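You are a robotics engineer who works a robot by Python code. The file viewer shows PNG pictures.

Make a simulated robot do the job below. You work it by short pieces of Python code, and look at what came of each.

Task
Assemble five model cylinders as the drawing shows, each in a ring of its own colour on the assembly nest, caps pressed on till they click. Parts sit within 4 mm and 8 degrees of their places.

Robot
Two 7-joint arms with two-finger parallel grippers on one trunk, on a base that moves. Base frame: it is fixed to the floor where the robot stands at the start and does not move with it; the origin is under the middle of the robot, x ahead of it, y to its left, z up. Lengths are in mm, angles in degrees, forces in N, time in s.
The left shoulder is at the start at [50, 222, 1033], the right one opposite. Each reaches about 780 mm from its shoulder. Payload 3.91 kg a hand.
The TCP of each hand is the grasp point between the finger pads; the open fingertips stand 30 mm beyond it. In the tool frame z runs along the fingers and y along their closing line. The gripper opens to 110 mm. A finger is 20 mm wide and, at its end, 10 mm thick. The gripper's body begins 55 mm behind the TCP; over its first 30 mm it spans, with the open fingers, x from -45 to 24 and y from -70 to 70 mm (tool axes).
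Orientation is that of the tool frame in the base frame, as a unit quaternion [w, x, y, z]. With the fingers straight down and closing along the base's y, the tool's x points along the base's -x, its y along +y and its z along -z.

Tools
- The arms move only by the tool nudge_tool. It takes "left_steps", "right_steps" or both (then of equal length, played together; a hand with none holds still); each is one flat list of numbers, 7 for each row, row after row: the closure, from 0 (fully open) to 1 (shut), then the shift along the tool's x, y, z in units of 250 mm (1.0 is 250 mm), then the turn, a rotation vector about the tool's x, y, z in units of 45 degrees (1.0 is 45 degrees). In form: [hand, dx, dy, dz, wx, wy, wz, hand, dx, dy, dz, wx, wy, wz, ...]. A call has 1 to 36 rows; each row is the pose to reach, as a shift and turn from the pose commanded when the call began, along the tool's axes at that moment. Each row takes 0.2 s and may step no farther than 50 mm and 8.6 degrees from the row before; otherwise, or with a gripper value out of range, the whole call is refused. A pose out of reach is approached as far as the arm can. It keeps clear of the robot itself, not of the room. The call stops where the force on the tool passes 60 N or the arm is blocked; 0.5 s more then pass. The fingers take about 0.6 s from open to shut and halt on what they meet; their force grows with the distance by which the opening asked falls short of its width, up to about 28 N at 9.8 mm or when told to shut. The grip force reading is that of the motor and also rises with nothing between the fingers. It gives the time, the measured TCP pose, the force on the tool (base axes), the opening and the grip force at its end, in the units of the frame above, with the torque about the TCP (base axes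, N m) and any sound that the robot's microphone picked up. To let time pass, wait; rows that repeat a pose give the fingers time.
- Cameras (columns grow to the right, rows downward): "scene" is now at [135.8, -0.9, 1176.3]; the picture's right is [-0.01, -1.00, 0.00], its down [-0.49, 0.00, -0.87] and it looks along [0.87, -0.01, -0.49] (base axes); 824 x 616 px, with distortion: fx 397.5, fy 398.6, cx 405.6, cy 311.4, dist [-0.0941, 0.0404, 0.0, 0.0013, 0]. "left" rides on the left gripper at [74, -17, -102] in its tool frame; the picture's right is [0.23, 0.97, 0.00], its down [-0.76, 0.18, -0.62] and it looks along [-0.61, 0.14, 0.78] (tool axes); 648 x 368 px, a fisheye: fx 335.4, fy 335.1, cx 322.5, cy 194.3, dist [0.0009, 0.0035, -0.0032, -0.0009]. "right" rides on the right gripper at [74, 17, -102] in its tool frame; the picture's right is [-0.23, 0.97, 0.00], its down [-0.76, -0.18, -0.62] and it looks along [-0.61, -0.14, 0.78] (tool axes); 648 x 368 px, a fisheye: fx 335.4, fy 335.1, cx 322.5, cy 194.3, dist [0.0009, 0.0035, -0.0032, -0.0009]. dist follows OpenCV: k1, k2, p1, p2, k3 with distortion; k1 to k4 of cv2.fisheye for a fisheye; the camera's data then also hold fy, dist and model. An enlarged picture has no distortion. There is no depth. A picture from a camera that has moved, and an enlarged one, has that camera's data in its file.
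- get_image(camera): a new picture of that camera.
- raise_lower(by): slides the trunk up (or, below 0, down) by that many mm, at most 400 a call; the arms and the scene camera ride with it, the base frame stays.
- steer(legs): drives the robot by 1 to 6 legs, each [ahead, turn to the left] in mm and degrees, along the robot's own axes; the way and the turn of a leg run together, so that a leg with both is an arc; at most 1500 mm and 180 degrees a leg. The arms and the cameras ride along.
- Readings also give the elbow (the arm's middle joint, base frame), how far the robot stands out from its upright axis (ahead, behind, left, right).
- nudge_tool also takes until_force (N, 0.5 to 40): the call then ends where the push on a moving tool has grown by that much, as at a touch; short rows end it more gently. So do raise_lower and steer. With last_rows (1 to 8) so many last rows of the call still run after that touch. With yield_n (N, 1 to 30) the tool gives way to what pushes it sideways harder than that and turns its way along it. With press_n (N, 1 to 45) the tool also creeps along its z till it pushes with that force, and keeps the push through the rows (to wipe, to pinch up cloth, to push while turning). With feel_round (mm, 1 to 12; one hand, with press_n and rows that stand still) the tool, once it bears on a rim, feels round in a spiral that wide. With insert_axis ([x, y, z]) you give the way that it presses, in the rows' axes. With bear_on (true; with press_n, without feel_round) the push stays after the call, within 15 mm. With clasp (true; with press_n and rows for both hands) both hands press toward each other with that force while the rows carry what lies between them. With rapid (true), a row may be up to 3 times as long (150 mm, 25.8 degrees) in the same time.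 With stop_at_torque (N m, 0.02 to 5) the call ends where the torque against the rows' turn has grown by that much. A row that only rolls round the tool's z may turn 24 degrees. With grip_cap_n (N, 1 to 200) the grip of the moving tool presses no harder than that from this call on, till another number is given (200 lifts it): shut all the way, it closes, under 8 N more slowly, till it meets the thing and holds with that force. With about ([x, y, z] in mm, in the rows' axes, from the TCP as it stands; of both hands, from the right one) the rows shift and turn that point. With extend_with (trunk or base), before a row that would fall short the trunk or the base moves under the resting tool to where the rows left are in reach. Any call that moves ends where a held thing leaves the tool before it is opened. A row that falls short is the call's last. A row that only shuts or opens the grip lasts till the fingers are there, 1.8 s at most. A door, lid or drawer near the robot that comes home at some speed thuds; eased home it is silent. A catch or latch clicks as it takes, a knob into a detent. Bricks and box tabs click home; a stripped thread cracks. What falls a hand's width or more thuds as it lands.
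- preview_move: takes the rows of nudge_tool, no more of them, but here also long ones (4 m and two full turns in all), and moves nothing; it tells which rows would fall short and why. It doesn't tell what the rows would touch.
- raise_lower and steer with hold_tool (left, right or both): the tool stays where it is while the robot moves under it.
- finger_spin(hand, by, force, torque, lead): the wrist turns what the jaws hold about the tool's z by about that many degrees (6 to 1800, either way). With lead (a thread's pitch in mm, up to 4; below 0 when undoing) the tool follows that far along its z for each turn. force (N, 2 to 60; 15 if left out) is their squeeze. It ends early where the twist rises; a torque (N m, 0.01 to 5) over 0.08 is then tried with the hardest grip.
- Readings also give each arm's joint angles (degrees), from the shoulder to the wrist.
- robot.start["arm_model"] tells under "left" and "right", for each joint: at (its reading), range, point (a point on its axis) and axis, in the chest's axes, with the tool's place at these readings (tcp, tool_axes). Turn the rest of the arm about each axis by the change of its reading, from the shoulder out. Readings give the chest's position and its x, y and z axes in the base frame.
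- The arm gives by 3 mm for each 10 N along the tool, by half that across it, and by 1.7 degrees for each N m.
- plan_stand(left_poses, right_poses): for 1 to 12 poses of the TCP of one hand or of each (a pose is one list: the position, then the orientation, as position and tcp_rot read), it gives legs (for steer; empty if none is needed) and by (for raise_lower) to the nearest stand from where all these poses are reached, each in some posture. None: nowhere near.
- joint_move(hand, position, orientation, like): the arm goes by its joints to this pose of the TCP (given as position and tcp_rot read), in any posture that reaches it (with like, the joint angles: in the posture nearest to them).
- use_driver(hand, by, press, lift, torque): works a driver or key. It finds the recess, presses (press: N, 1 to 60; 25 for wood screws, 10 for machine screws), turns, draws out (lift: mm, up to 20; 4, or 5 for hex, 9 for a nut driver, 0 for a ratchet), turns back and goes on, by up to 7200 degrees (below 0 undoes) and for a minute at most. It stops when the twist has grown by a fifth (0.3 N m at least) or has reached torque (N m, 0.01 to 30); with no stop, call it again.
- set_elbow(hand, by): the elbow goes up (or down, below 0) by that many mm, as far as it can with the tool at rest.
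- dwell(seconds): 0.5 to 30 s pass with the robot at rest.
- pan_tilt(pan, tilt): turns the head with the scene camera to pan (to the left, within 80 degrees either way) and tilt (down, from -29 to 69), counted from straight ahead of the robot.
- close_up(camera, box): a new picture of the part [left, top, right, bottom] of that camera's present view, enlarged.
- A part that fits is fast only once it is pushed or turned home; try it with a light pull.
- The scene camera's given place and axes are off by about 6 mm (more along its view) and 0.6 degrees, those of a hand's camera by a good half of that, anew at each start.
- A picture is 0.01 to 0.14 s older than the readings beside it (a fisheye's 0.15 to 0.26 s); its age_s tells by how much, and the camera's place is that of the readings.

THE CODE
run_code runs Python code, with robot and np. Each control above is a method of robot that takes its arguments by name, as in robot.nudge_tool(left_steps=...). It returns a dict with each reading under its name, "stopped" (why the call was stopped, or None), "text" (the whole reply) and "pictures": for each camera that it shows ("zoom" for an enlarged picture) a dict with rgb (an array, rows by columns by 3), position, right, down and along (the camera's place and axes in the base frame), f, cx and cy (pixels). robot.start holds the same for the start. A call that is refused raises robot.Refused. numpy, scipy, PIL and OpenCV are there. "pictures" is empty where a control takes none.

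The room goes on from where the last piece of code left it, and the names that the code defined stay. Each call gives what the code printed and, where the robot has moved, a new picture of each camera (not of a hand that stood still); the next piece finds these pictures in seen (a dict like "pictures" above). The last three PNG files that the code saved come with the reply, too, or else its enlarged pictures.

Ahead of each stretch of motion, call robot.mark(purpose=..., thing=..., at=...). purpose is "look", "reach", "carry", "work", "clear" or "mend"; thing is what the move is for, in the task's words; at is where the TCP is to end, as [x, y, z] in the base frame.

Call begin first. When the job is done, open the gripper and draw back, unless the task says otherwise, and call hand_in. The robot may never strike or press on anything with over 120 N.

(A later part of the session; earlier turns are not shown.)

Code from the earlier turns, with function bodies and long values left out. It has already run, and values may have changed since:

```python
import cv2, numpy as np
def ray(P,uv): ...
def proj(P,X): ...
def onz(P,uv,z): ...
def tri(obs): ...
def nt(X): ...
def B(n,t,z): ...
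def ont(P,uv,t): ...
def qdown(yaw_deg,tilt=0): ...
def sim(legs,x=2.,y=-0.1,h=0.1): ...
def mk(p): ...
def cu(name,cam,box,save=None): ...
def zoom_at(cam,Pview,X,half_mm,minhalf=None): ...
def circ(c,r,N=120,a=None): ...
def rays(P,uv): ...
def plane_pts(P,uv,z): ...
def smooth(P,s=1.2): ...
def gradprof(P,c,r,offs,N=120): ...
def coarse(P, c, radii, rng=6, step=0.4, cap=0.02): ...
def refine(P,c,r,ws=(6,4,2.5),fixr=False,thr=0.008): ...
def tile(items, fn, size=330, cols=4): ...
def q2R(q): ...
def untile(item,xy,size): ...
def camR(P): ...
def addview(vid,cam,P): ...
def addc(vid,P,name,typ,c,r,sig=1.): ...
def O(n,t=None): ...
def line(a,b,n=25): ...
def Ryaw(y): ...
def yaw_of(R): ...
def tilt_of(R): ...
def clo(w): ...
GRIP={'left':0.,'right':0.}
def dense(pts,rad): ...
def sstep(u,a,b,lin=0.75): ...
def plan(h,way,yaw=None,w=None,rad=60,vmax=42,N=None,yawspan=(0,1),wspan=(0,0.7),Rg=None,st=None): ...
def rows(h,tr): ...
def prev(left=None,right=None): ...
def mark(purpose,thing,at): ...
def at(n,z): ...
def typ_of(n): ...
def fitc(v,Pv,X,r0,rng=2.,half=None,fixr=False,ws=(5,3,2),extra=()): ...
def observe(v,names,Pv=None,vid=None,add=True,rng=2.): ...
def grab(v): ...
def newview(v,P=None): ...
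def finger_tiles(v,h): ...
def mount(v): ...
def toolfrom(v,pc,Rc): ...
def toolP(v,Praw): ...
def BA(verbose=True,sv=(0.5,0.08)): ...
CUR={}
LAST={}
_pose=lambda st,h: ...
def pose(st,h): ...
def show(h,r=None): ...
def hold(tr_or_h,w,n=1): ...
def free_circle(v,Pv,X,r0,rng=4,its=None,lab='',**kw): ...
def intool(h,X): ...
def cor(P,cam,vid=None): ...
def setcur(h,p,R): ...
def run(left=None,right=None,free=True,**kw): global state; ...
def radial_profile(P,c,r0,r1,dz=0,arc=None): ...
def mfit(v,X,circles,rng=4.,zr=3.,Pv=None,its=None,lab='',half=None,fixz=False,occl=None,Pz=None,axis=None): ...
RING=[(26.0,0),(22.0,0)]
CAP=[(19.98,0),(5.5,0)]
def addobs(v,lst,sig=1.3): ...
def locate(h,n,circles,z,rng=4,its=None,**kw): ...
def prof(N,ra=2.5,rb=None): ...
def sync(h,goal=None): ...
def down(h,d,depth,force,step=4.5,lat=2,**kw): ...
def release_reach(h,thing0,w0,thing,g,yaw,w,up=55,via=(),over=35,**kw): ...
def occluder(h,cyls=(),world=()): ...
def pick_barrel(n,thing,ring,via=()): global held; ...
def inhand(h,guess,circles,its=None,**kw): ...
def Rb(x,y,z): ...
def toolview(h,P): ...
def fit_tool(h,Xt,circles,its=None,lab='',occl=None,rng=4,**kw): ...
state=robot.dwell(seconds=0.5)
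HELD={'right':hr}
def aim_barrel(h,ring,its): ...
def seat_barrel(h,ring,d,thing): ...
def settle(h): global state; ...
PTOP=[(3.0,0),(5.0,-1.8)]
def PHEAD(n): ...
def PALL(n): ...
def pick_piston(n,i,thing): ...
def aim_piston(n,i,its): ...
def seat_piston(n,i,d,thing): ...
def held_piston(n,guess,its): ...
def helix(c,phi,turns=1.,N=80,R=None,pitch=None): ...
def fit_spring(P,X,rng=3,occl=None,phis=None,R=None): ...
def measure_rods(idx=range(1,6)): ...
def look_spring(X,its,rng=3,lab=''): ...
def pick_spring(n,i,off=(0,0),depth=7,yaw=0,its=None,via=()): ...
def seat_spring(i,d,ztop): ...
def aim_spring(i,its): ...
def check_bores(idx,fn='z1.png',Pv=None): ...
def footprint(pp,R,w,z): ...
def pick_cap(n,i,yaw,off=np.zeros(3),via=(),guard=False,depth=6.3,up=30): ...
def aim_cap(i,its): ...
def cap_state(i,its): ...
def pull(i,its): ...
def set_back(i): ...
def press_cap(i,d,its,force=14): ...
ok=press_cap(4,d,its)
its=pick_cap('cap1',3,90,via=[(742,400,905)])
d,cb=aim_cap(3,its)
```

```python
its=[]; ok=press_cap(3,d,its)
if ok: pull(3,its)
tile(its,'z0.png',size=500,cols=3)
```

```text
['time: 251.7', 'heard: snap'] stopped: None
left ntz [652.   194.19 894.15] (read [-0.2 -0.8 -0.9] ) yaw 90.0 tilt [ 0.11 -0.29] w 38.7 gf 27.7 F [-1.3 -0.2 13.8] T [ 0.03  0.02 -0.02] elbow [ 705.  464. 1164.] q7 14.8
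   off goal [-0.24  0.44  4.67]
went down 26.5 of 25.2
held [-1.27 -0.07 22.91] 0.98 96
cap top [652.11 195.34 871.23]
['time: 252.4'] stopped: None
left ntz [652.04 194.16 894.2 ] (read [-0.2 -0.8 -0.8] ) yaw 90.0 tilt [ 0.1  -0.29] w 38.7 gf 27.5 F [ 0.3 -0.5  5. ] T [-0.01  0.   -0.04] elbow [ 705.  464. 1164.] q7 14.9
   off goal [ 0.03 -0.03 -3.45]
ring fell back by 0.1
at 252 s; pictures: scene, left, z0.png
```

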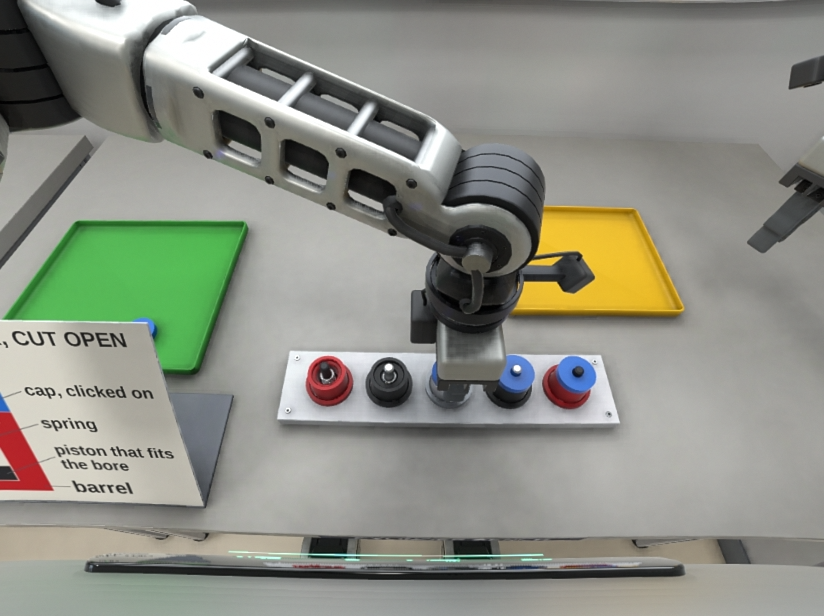

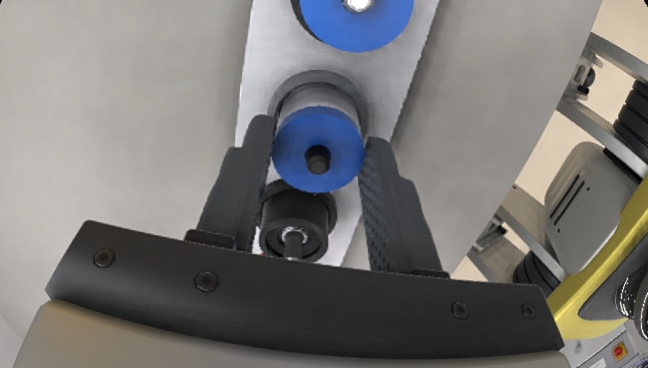

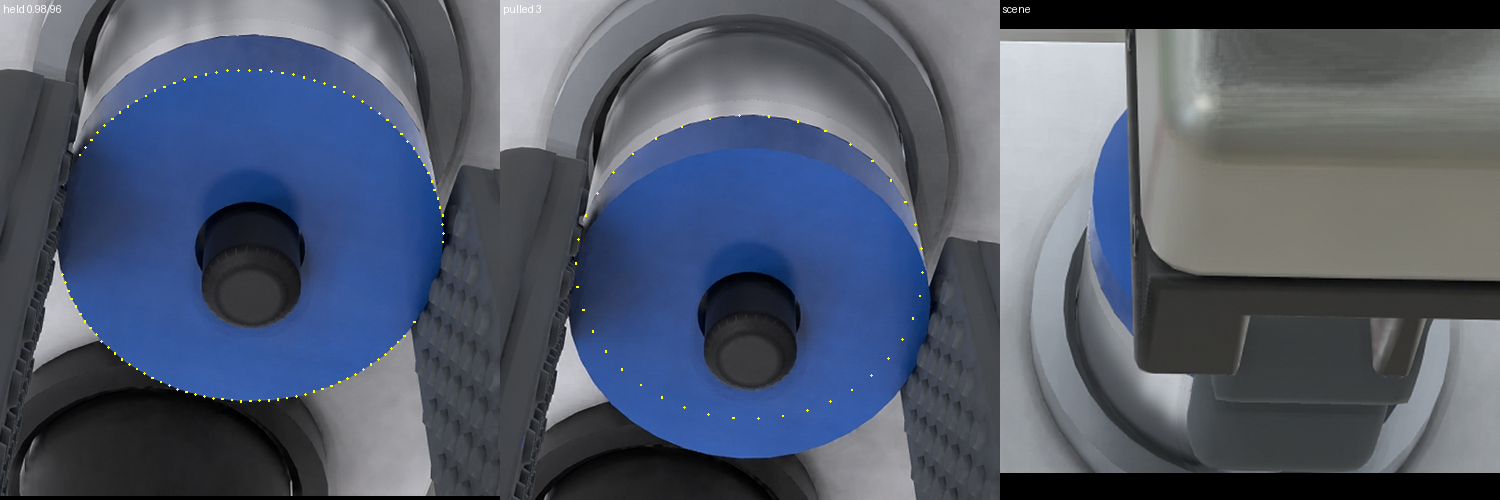

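```python
def pull(i,its):
    p,R=CUR['left']; t=HELD['left']; pre=max(0,state['left_contact_force'][2])*0.34
    def ringz():
        c,s,k=mfit('L',at('ring%d'%i,841.3),RING,rng=2.5,zr=3,occl=occluder('left',[(t[0],t[1],20,t[2],t[2]+38)])); return intool('left',c)[2]
    z0=ringz()
    mark('work','cap',p+[0,0,3.5])
    run([(GRIP['left'],p+[0,0,z+pre],R) for z in (2,3.5,3.5)],free=False)
    print('ring fell back by %.1f'%(ringz()-z0))
    p,R=CUR['left']; c=p+R@t; P=cor(zoom_at('left',cor(LAST['left'],'L'),c-[0,0,15],34),'L')
    its.append((P,c-[0,0,15],30,[proj(P,circ(c-[0,0,8],20,40))],'pulled %d'%i))
its=[]; pull(3,its); tile(its,'z0.png',size=600,cols=1)
```

```text
['time: 253.1'] stopped: None
left ntz [652.22 194.28 897.07] (read [ 0.1  0.2 -0.4] ) yaw 90.0 tilt [ 0.12 -0.37] w 38.7 gf 27.9 F [-1.  -2.2 -2.1] T [-0.15 -0.04  0.01] elbow [ 703.  468. 1166.] q7 14.9
   off goal [ 0.18  0.12 -2.33]
ring fell back by 1.1
at 253 s; pictures: scene, z0.png
```

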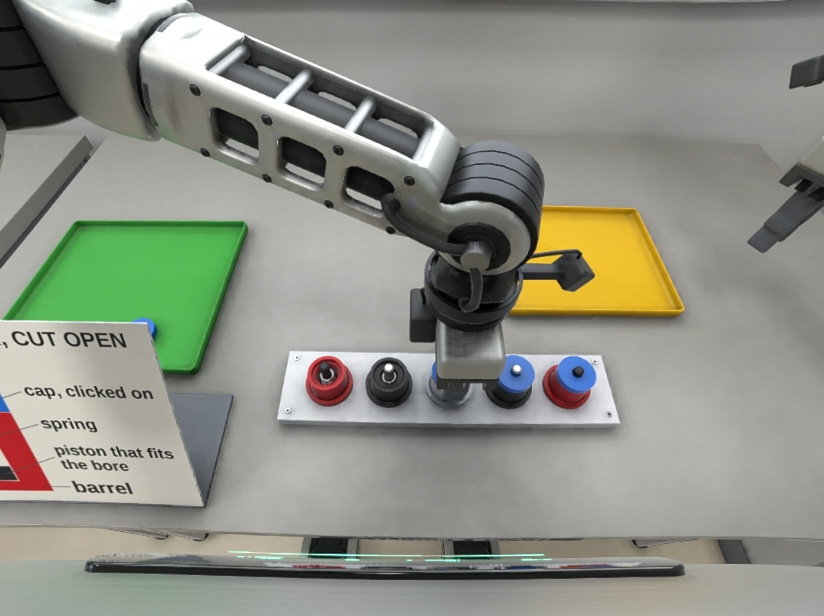

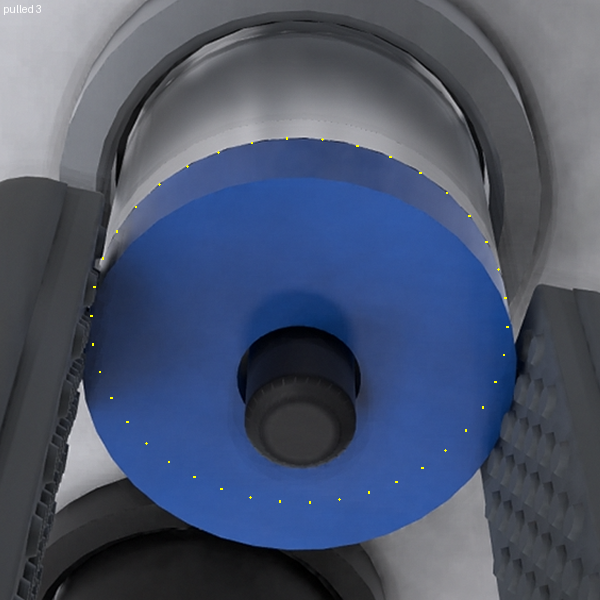

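```python
set_back(3)
release_reach('left','cap',50,'cap',at('cap2',835+30+8),90,50,up=30,over=26,via=[(745,290,925),(735,500,910)])
settle('left')
its=pick_cap('cap2',2,90,via=[(745,480,897)],depth=6.0,up=26); d,cb=aim_cap(2,its)
tile(its,'z0.png',size=400,cols=4)
```

```text
['time: 254.5', "stopped in row 3 (left hand): the force on the tool changed by as much as was asked; the commanded pose now lies on the row's line, as far along as the tool got"] stopped: stopped in row 3 (left hand): the force on the tool changed by as much as was asked; the commanded pose now lies on the row's line, as far along as the tool got
left ntz [652.54 193.74 895.57] (read [-0.4 -0.8  0.3] ) yaw 90.0 tilt [0.18 0.06] w 38.7 gf 28.1 F [0.  0.5 1.5] T [-0.04 -0.01  0.  ] elbow [ 704.  466. 1168.] q7 15.0
   off goal [ 0.32 -0.54  7.49]
cap top z 872.7
['time: 255.1'] stopped: None
left ntz [651.58 193.76 894.87] (read [-0.9 -0.1 -0.8] ) yaw 90.0 tilt [0.18 0.05] w 50.1 gf 0.1 F [0.1 0.2 1. ] T [-0.02  0.02  0.01] elbow [ 704.  466. 1168.] q7 15.2
   off goal [-0.95  0.02 -0.7 ]
['time: 258.4'] stopped: None
left ntz [716.4  577.08 873.26] (read [-0.1 -0.3  0.1] ) yaw 90.0 tilt [0.07 0.01] w 50.1 gf 0.1 F [-0.1 -0.1 -0.8] T [ 0.02 -0.03  0.01] elbow [ 500.  750. 1147.] q7 -47.3
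   off goal [ 1.23 -0.04  0.26]
cap2 [714.71 576.73 835.66] d [-0.46 -0.39  0.66] 1.0 122
['time: 260.8'] stopped: None
left ntz [715.24 576.08 858.14] (read [-0.  -0.3 -0.7] ) yaw 90.0 tilt [0.12 0.05] w 38.0 gf 28.3 F [ 0.2  0.2 -0.6] T [ 0.01 -0.01 -0.01] elbow [ 504.  750. 1145.] q7 -46.6
   off goal [ 0.53 -0.65 -1.52]
held [-0.15 -0.15 23.5 ] 1.0 102
['time: 263.9'] stopped: None
left ntz [651.88 260.71 920.79] (read [ 0.2 -0.2 -0.2] ) yaw 90.0 tilt [-0.13 -0.01] w 37.6 gf 27.7 F [-0.8 -0.9 -0.9] T [0.   0.01 0.01] elbow [ 692.  538. 1185.] q7 12.3
   off goal [-0.56  0.92  0.29]
held [-0.17 -0.07 23.51] 0.96 97
bar2 [652.23 259.92 863.24] d [-0.36 -0.01 -0.26] 0.96 110
move (flange underside to barrel top) [  0.47  -1.22 -25.98]
at 264 s; pictures: scene, left, z0.png
```

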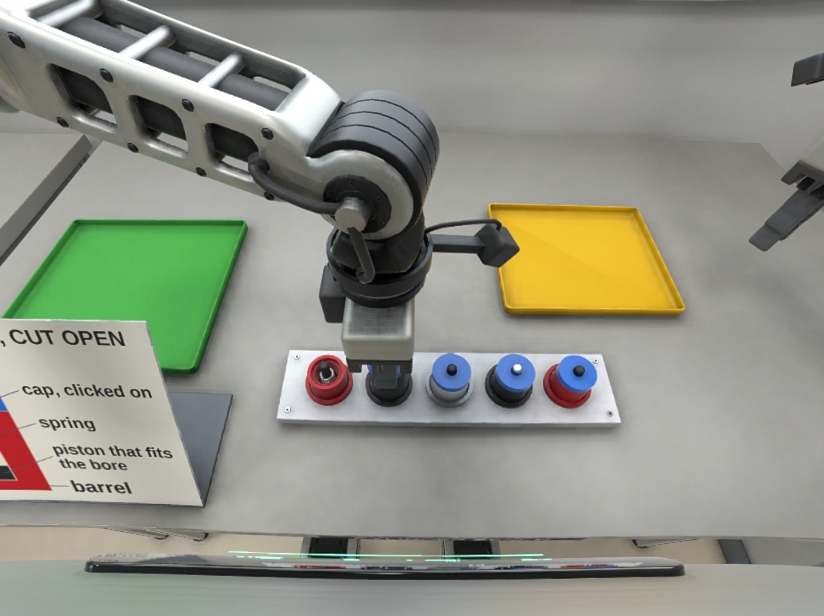

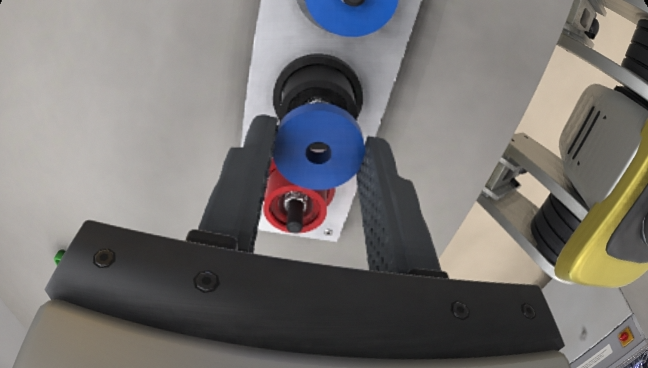

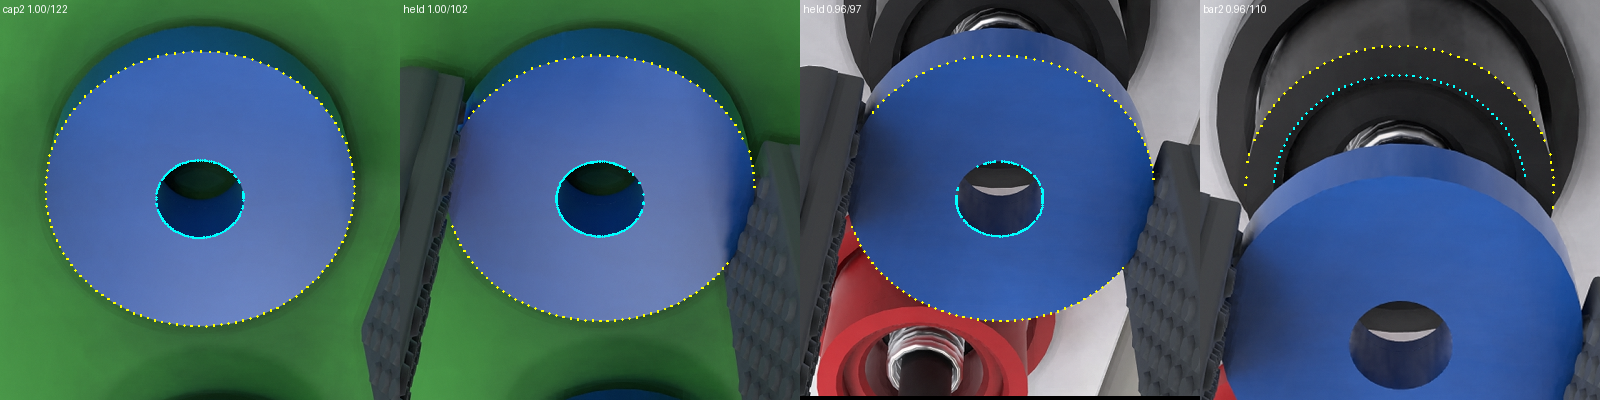

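```python
its=[]; ok=press_cap(2,d,its,force=12)
if ok: pull(2,its)
tile(its,'z0.png',size=500,cols=2)
```

```text
['time: 266.8', 'heard: snap', "stopped in row 8 (left hand): the force on the tool changed by as much as was asked; the commanded pose now lies on the row's line, as far along as the tool got"] stopped: stopped in row 8 (left hand): the force on the tool changed by as much as was asked; the commanded pose now lies on the row's line, as far along as the tool got
left ntz [652.45 260.07 896.43] (read [-0.6 -0.5 -0. ] ) yaw 90.0 tilt [0.05 0.03] w 37.6 gf 27.7 F [ 1.  -0.3  1.3] T [-0.01 -0.03  0.01] elbow [ 698.  530. 1167.] q7 13.4
   off goal [0.16 0.46 7.68]
went down 24.3 of 26.0
held [-0.2  -0.09 23.56] 0.98 92
cap top [652.56 260.28 872.86]
['time: 267.4'] stopped: None
left ntz [652.52 259.49 899.59] (read [ 0.6 -0.4 -0.4] ) yaw 90.0 tilt [-0.01  0.06] w 37.6 gf 27.8 F [ 0.4 -0.4 -1.4] T [-0.03 -0.02 -0.04] elbow [ 697.  534. 1171.] q7 13.3
   off goal [ 0.07 -0.58 -0.78]
ring fell back by 2.3
at 267 s; pictures: scene, left, z0.png
```

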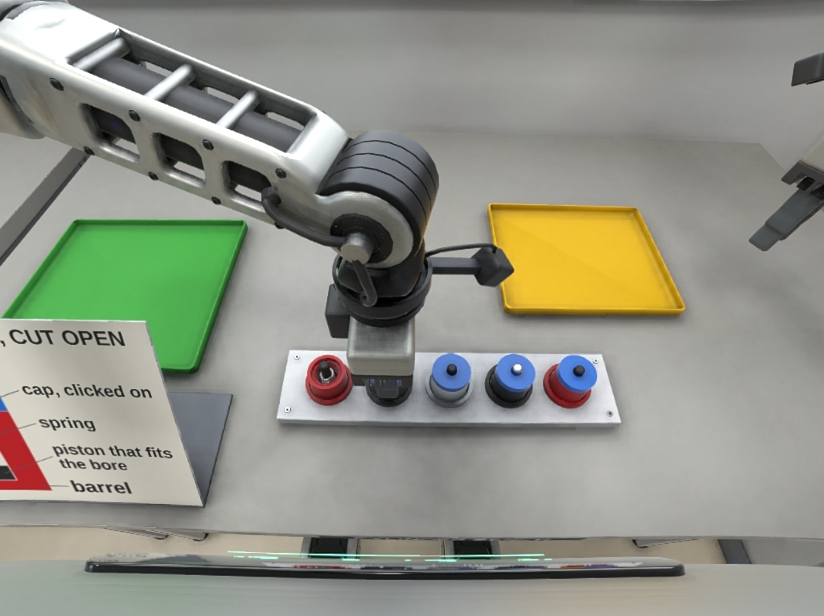

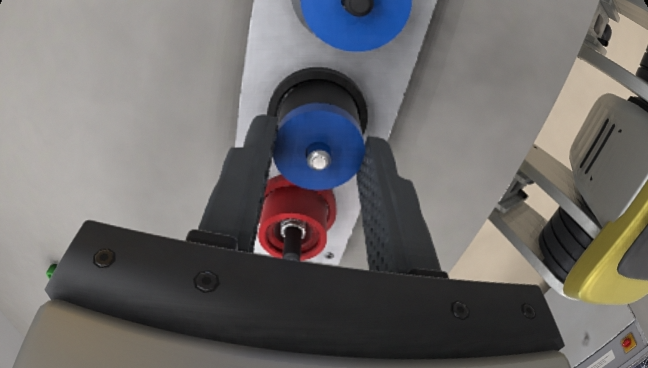

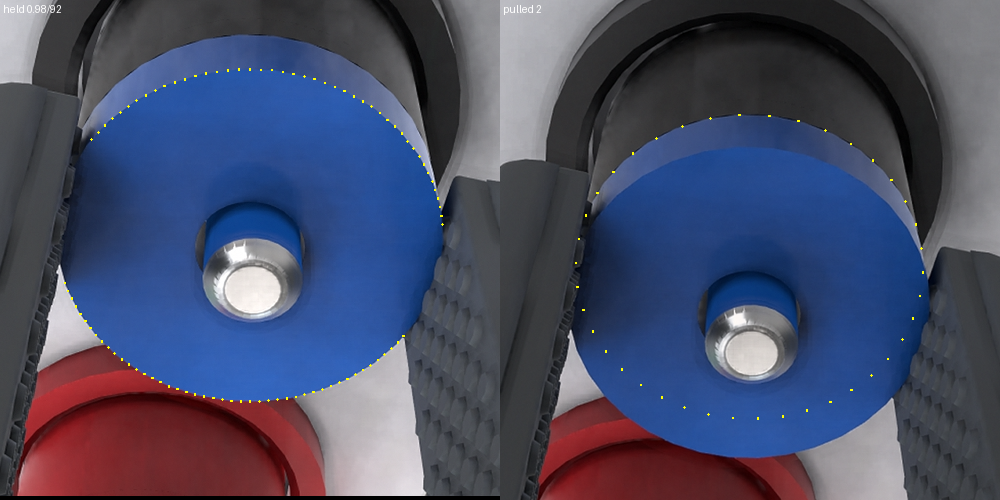

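```python
def set_back(i):
    mark('work','cap',CUR['left'][0]-[0,0,3.5])
    r=down('left',np.zeros(3),9,10,step=3); p,R=CUR['left']; z=(p+R@HELD['left'])[2]; print('cap top z %.1f'%z); assert z<873.8
set_back(2)
mark('clear','cap',CUR['left'][0]); run(hold('left',50))
p,R=CUR['left']; g=at('cap3',835+30+8)
tl=plan('left',[p+[0,0,30],B(752,330,922),B(745,570,893),g+[0,0,9]+B(6,-8,0),g],yaw=150,w=48,rad=[0,25,70,60,10,0],yawspan=(0.1,0.62))
mark('reach','cap',g); r=run(tl); settle('left')
its=[]; c,s,k=locate('left','cap3',CAP,835,its=its,occl=occluder('left')); p,R=CUR['left']
X=at('cap3',835); Pz=cor(zoom_at('left',cor(LAST['left'],'L'),X,50),'L')
its.append((Pz,X,48,[proj(Pz,footprint(c,R,state['left_grip_width']/2,835)),proj(Pz,line(B(668.5,590,835),B(668.5,680,835),40))],'plan'))
tile(its[1:],'z0.png',size=800,cols=1)
```

```text
['time: 268.8', "stopped in row 3 (left hand): the force on the tool changed by as much as was asked; the commanded pose now lies on the row's line, as far along as the tool got"] stopped: stopped in row 3 (left hand): the force on the tool changed by as much as was asked; the commanded pose now lies on the row's line, as far along as the tool got
left ntz [651.89 260.39 895.95] (read [-0.1 -0.7 -0.2] ) yaw 90.0 tilt [0.03 0.15] w 37.6 gf 27.3 F [0.3 0.3 0.1] T [ 0.   -0.02  0.01] elbow [ 694.  531. 1167.] q7 13.4
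   off goal [-0.63  0.89  5.36]
cap top z 872.4
['time: 269.3'] stopped: None
left ntz [650.97 259.61 895.27] (read [-0.3 -0.2  0.3] ) yaw 90.0 tilt [0.02 0.15] w 49.7 gf 0.0 F [ 0.   0.4 -0.2] T [0.03 0.02 0.  ] elbow [ 694.  531. 1167.] q7 13.5
   off goal [-0.91 -0.78 -0.68]
['time: 273.8'] stopped: None
left ntz [701.41 635.34 872.23] (read [-0.1 -0.5 -0. ] ) yaw 149.9 tilt [-0.03 -0.16] w 47.9 gf 0.0 F [ 0.7  0.6 -0.2] T [-0.03 -0.01  0.02] elbow [ 449.  763. 1137.] q7 0.6
   off goal [ 2.31  0.64 -0.77]
cap3 [699.71 635.05 835.37] d [0.61 0.35 0.37] 0.99 127
at 274 s; pictures: scene, left, z0.png
```

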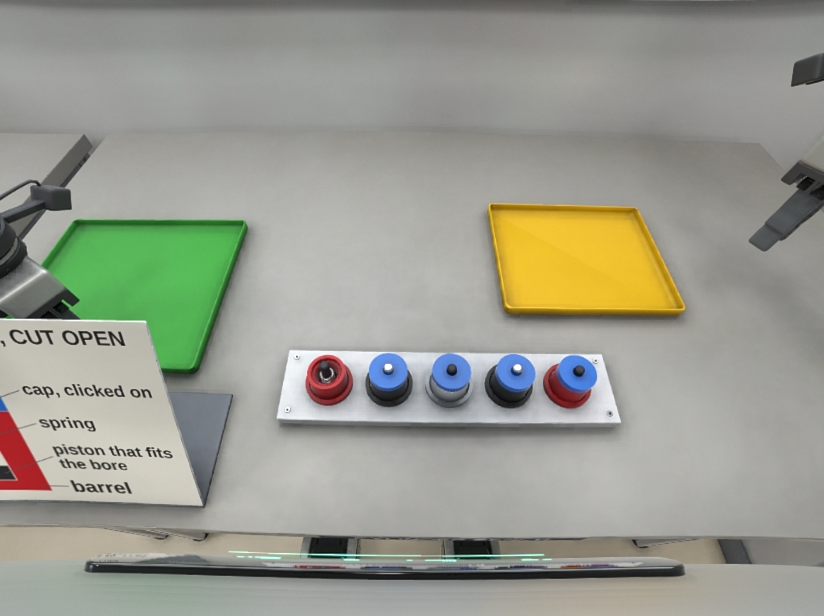

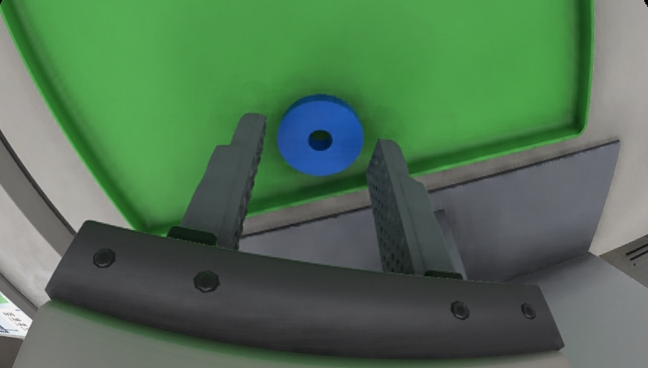

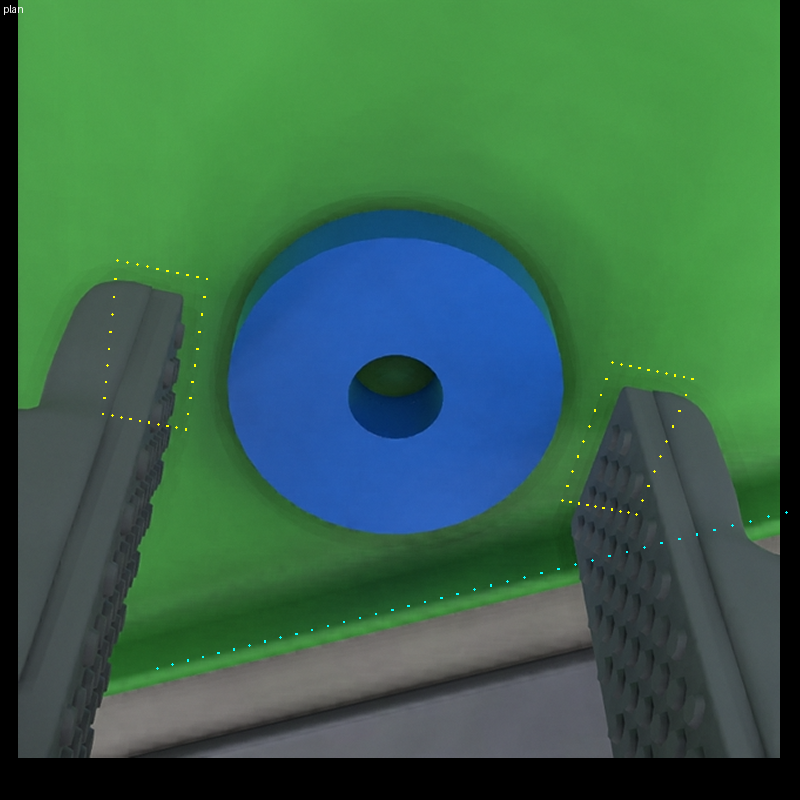

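```python
its=pick_cap('cap3',1,150,guard=True,via=[(738,585,890),(745,430,905)],depth=6.2,up=24); d,cb=aim_cap(1,its)
tile(its,'z0.png',size=400,cols=4)
```

```text
cap3 [699.71 635.05 835.37] d [0.61 0.35 0.37] 0.99 129
['time: 275.5'] stopped: None
left ntz [699.23 634.84 859.77] (read [ 0.2 -0.5  0. ] ) yaw 149.8 tilt [-0.03 -0.34] w 47.9 gf 0.0 F [ 0.2 -0.6 -0.2] T [ 0.03 -0.01 -0.02] elbow [ 458.  762. 1134.] q7 1.1
   off goal [-0.48 -0.2   0.6 ]
['time: 276.5'] stopped: None
left ntz [699.19 635.06 859.48] (read [ 0.3 -0.5  0. ] ) yaw 149.8 tilt [-0.03 -0.34] w 37.8 gf 28.3 F [ 0.2 -0.5  0. ] T [0.03 0.03 0.01] elbow [ 458.  762. 1134.] q7 1.0
   off goal [-0.04  0.22 -0.29]
held [-0.45 -0.05 23.62] 1.0 96
['time: 280.2'] stopped: None
left ntz [654.15 324.76 920.8 ] (read [-1.2 -0.   0.2] ) yaw 150.2 tilt [-0.06  0.01] w 37.8 gf 27.6 F [0.6 0.3 0.9] T [-0.01 -0.01  0.01] elbow [ 670.  608. 1179.] q7 67.5
   off goal [ 0.92 -1.12  0.17]
held [-0.49 -0.11 23.8 ] 0.88 97
bar1 [653.27 325.72 865.05] d [ 0.4  -0.44  1.55] 0.99 99
move (flange underside to barrel top) [ -0.65   0.6  -23.86]
at 281 s; pictures: scene, left, z0.png
```

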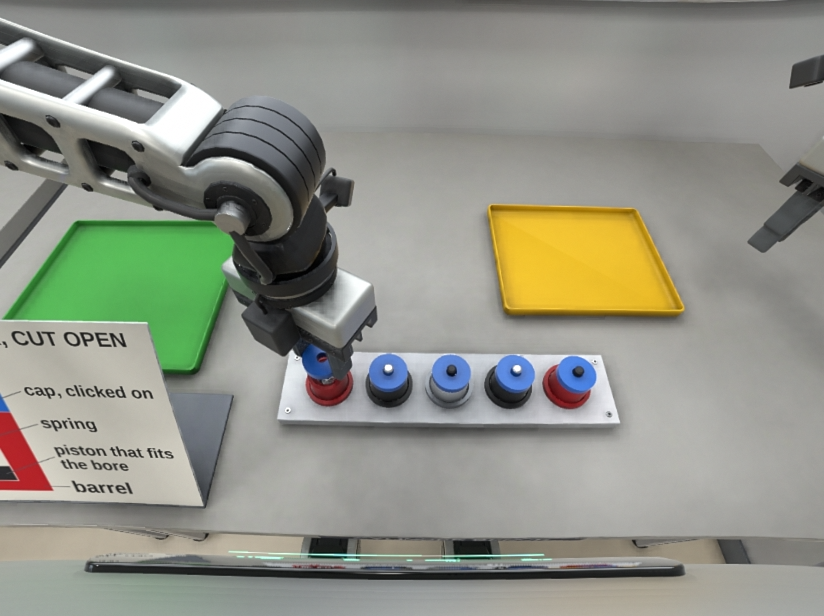

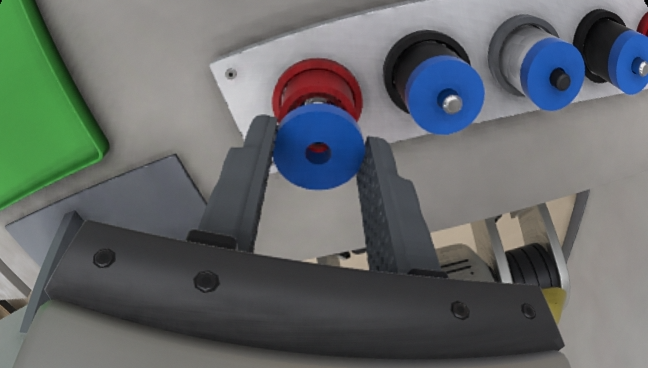

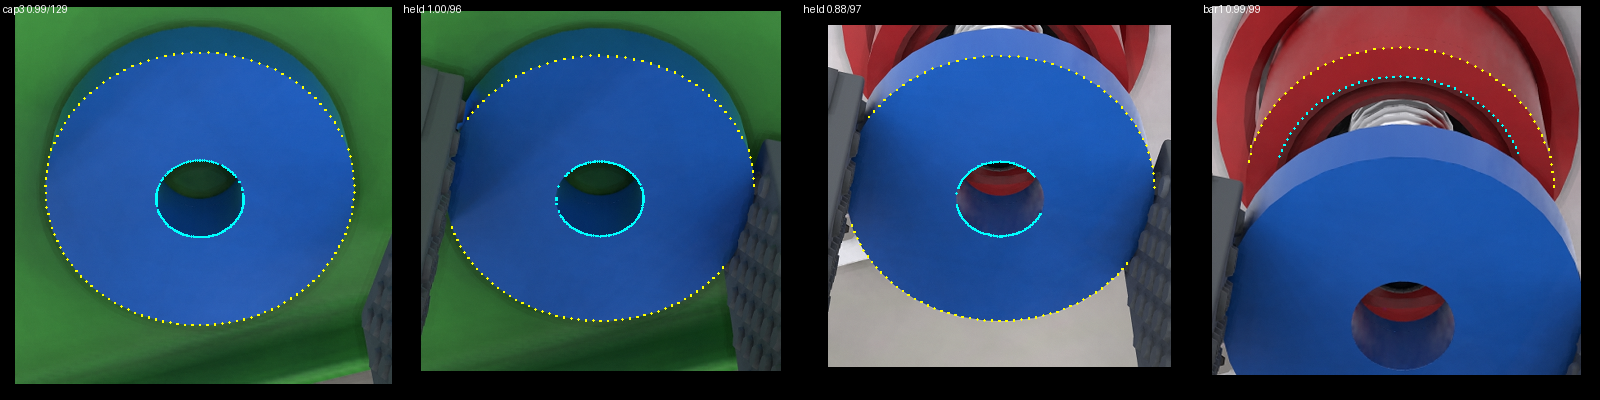

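```python
its=[]; ok=press_cap(1,d,its,force=12)
if ok: pull(1,its)
tile(its,'z0.png',size=500,cols=2)
```

```text
['time: 282.8', 'heard: snap', "stopped in row 7 (left hand): the force on the tool changed by as much as was asked; the commanded pose now lies on the row's line, as far along as the tool got"] stopped: stopped in row 7 (left hand): the force on the tool changed by as much as was asked; the commanded pose now lies on the row's line, as far along as the tool got
left ntz [653.97 325.18 896.02] (read [-0.6 -0.  -0. ] ) yaw 150.4 tilt [-0.05  0.08] w 37.8 gf 27.6 F [0.4 0.7 1.7] T [ 0.03 -0.01 -0.02] elbow [ 673.  603. 1166.] q7 68.2
   off goal [ 0.43 -0.11  5.17]
went down 24.7 of 23.9
held [-0.48 -0.08 23.75] 0.99 94
cap top [653.57 325.52 872.28]
['time: 283.5'] stopped: None
left ntz [652.95 325.42 898.96] (read [-0.6 -0.  -0.6] ) yaw 150.4 tilt [-0.12  0.08] w 37.8 gf 28.2 F [-0.4  0.3 -1.2] T [0.   0.04 0.02] elbow [ 672.  599. 1169.] q7 68.1
   off goal [-1.02  0.25 -1.14]
ring fell back by 2.7
at 284 s; pictures: scene, left, z0.png
```

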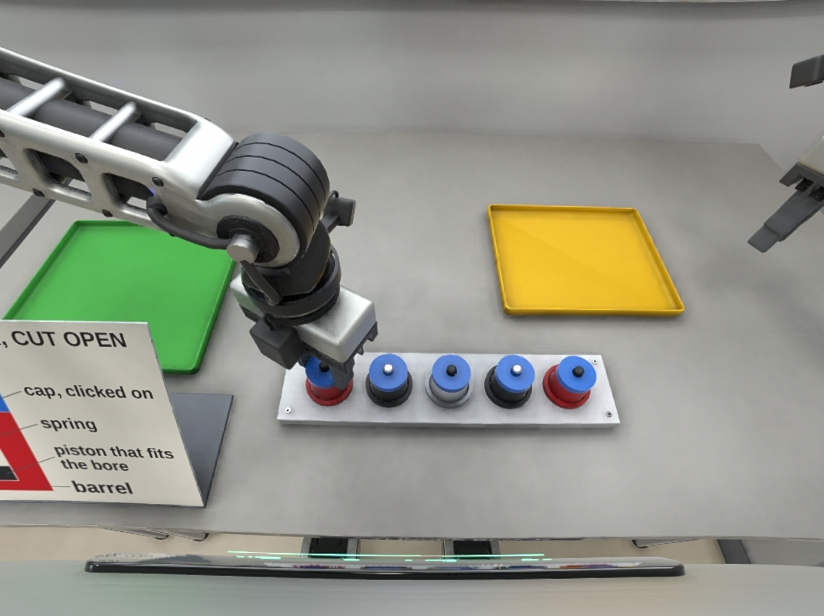

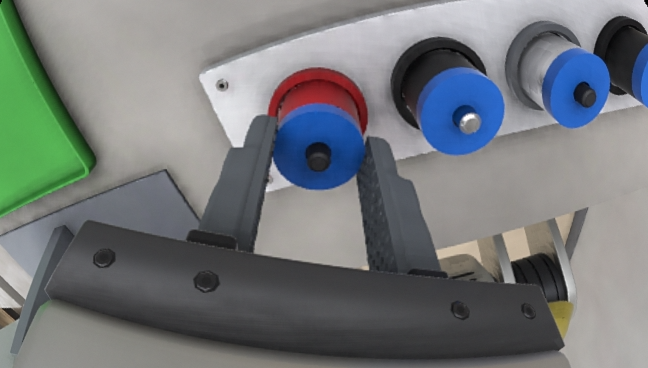

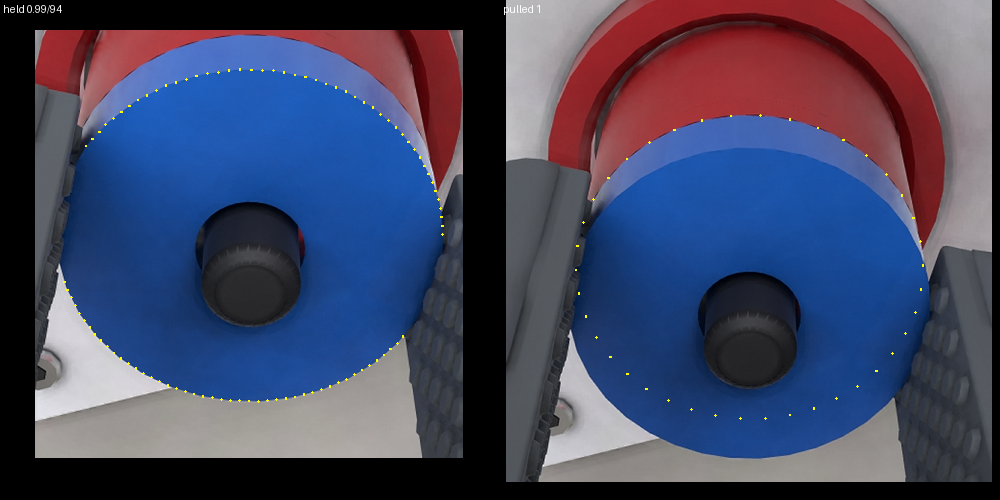

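```python
set_back(1)
g=B(780,400,1000)
mark('clear','cap',g); run(hold('left',50))
p,R=CUR['left']; run(plan('left',[p+[0,0,60],g],w=80,wspan=(0.4,0.9),rad=40))
state=robot.dwell(seconds=1.0)
Ps=grab('S'); out=[]
for i in range(1,6):
    X=at('ring%d'%i,871); P=cor(zoom_at('scene',cor(Ps,'S'),X-[0,0,15],36,minhalf=25),'S')
    c,s,k=mfit('S',X,CAP[:1],rng=2,zr=3,Pz=P)
    cr,s2,k2=mfit('S',at('ring%d'%i,841),RING,rng=2,fixz=True,Pz=P,occl=occluder('right',world=[(c,20,833,871)]))
    ct,s3,k3=mfit('S',c+[0,0,8.3],PTOP,rng=2,fixz=True,Pz=P)
    print(i,'cap top',nt(c),s,'| off ring',nt(c-cr)[:2],s2,'| rod off',nt(ct-c)[:2],s3)
    out.append((P,X-[0,0,15],35,[],str(i)))
tile(out,'z0.png',size=330,cols=5)
cu('fin','scene',[260,320,640,440],'z1.png')
```

```text
['time: 284.9', "stopped in row 3 (left hand): the force on the tool changed by as much as was asked; the commanded pose now lies on the row's line, as far along as the tool got"] stopped: stopped in row 3 (left hand): the force on the tool changed by as much as was asked; the commanded pose now lies on the row's line, as far along as the tool got
left ntz [653.77 325.31 895.17] (read [ 0.2 -0.9  0.1] ) yaw 150.4 tilt [-0.11  0.06] w 37.8 gf 28.1 F [0.7 0.2 1.1] T [0.01 0.01 0.01] elbow [ 672.  603. 1168.] q7 68.2
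   off goal [ 0.81 -0.12  5.22]
cap top z 871.4
['time: 285.4'] stopped: None
left ntz [652.66 324.7  895.31] (read [-0.3 -0.5  0.4] ) yaw 150.4 tilt [-0.1   0.06] w 50.1 gf 0.0 F [-0.9  0.5  0.1] T [-0.01  0.02 -0.02] elbow [ 672.  603. 1168.] q7 68.5
   off goal [-1.1  -0.6   0.14]
['time: 287.5'] stopped: None
left ntz [ 782.06  400.43 1001.43] (read [-0.2  0.5  0.3] ) yaw 150.4 tilt [-0.23  0.09] w 80.0 gf 0.1 F [-0.1  0.5  0. ] T [-0.01 -0.01  0.  ] elbow [ 633.  645. 1206.] q7 33.3
   off goal [2.06 0.43 1.43]
1 cap top [652.96 326.26 871.19] 1.0 | off ring [ 0.84 -0.36] 0.97 | rod off [-0.42 -0.12] 0.97
2 cap top [652.24 260.45 871.1 ] 1.0 | off ring [-0.19 -0.13] 0.97 | rod off [-0.26 -0.37] 0.83
3 cap top [652.7  194.96 871.08] 1.0 | off ring [0.09 0.38] 0.89 | rod off [-0.38  0.45] 0.97
4 cap top [653.01 128.06 871.51] 1.0 | off ring [ 0.32 -0.5 ] 0.86 | rod off [ 0.23 -0.11] 0.84
5 cap top [652.68  62.49 871.5 ] 1.0 | off ring [-0.2  -0.05] 0.92 | rod off [-0.46  0.35] 0.94
at 289 s; pictures: scene, left, z0.png, z1.png
```

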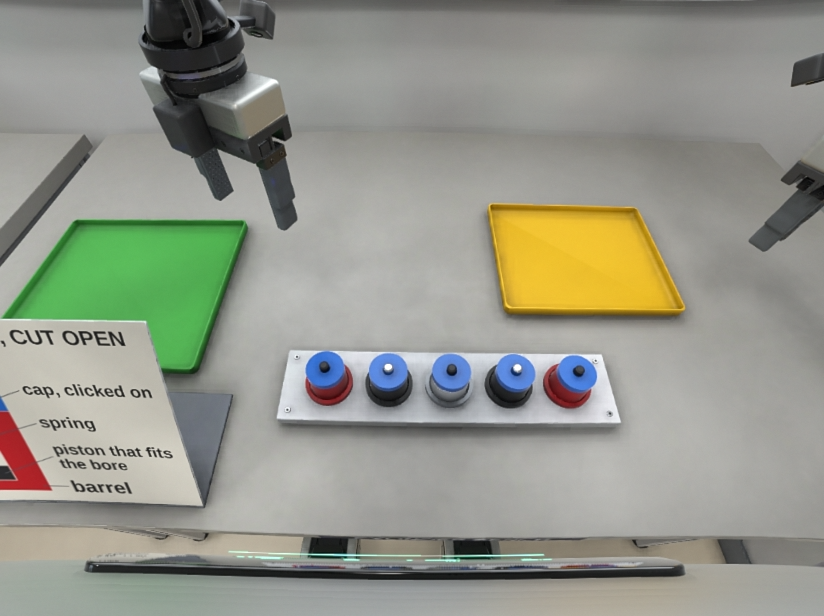

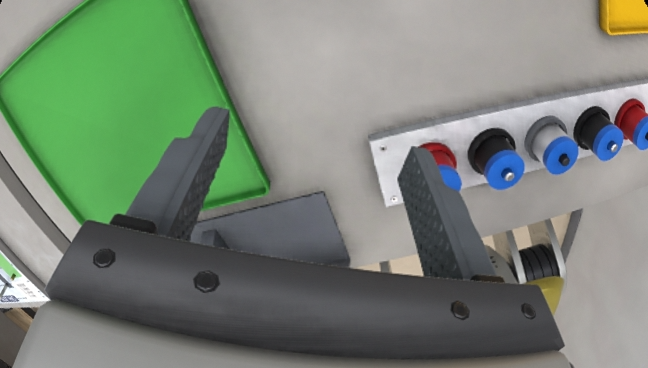

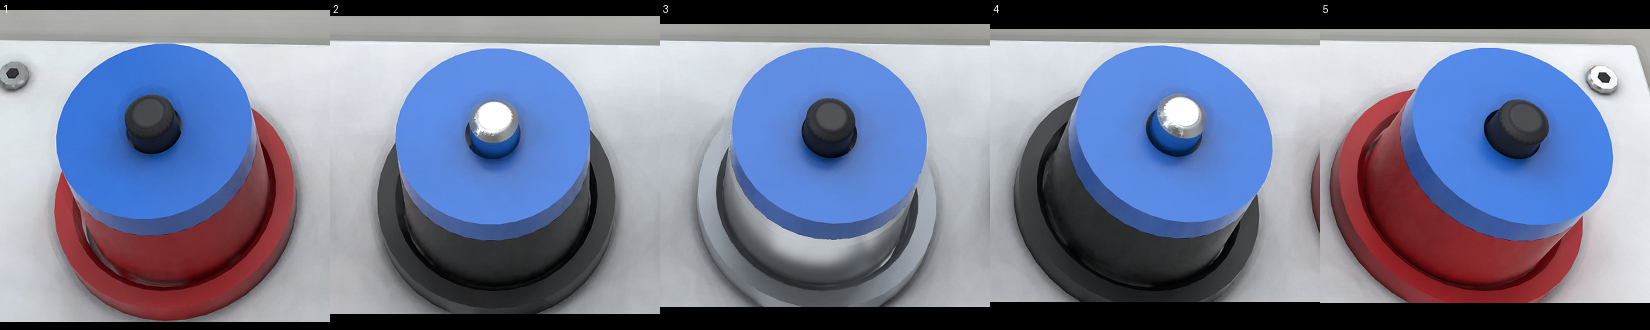

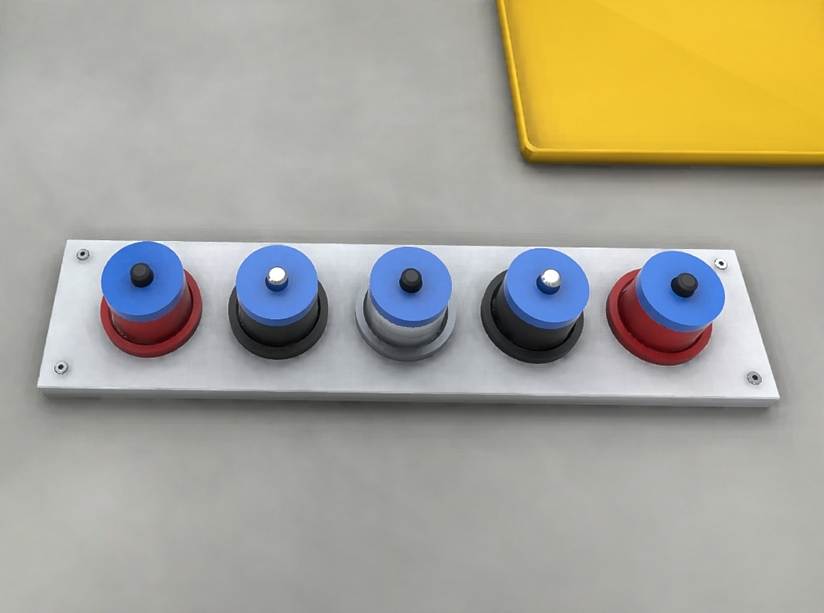

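Request:
hand_in()

```text
Handed in.
```

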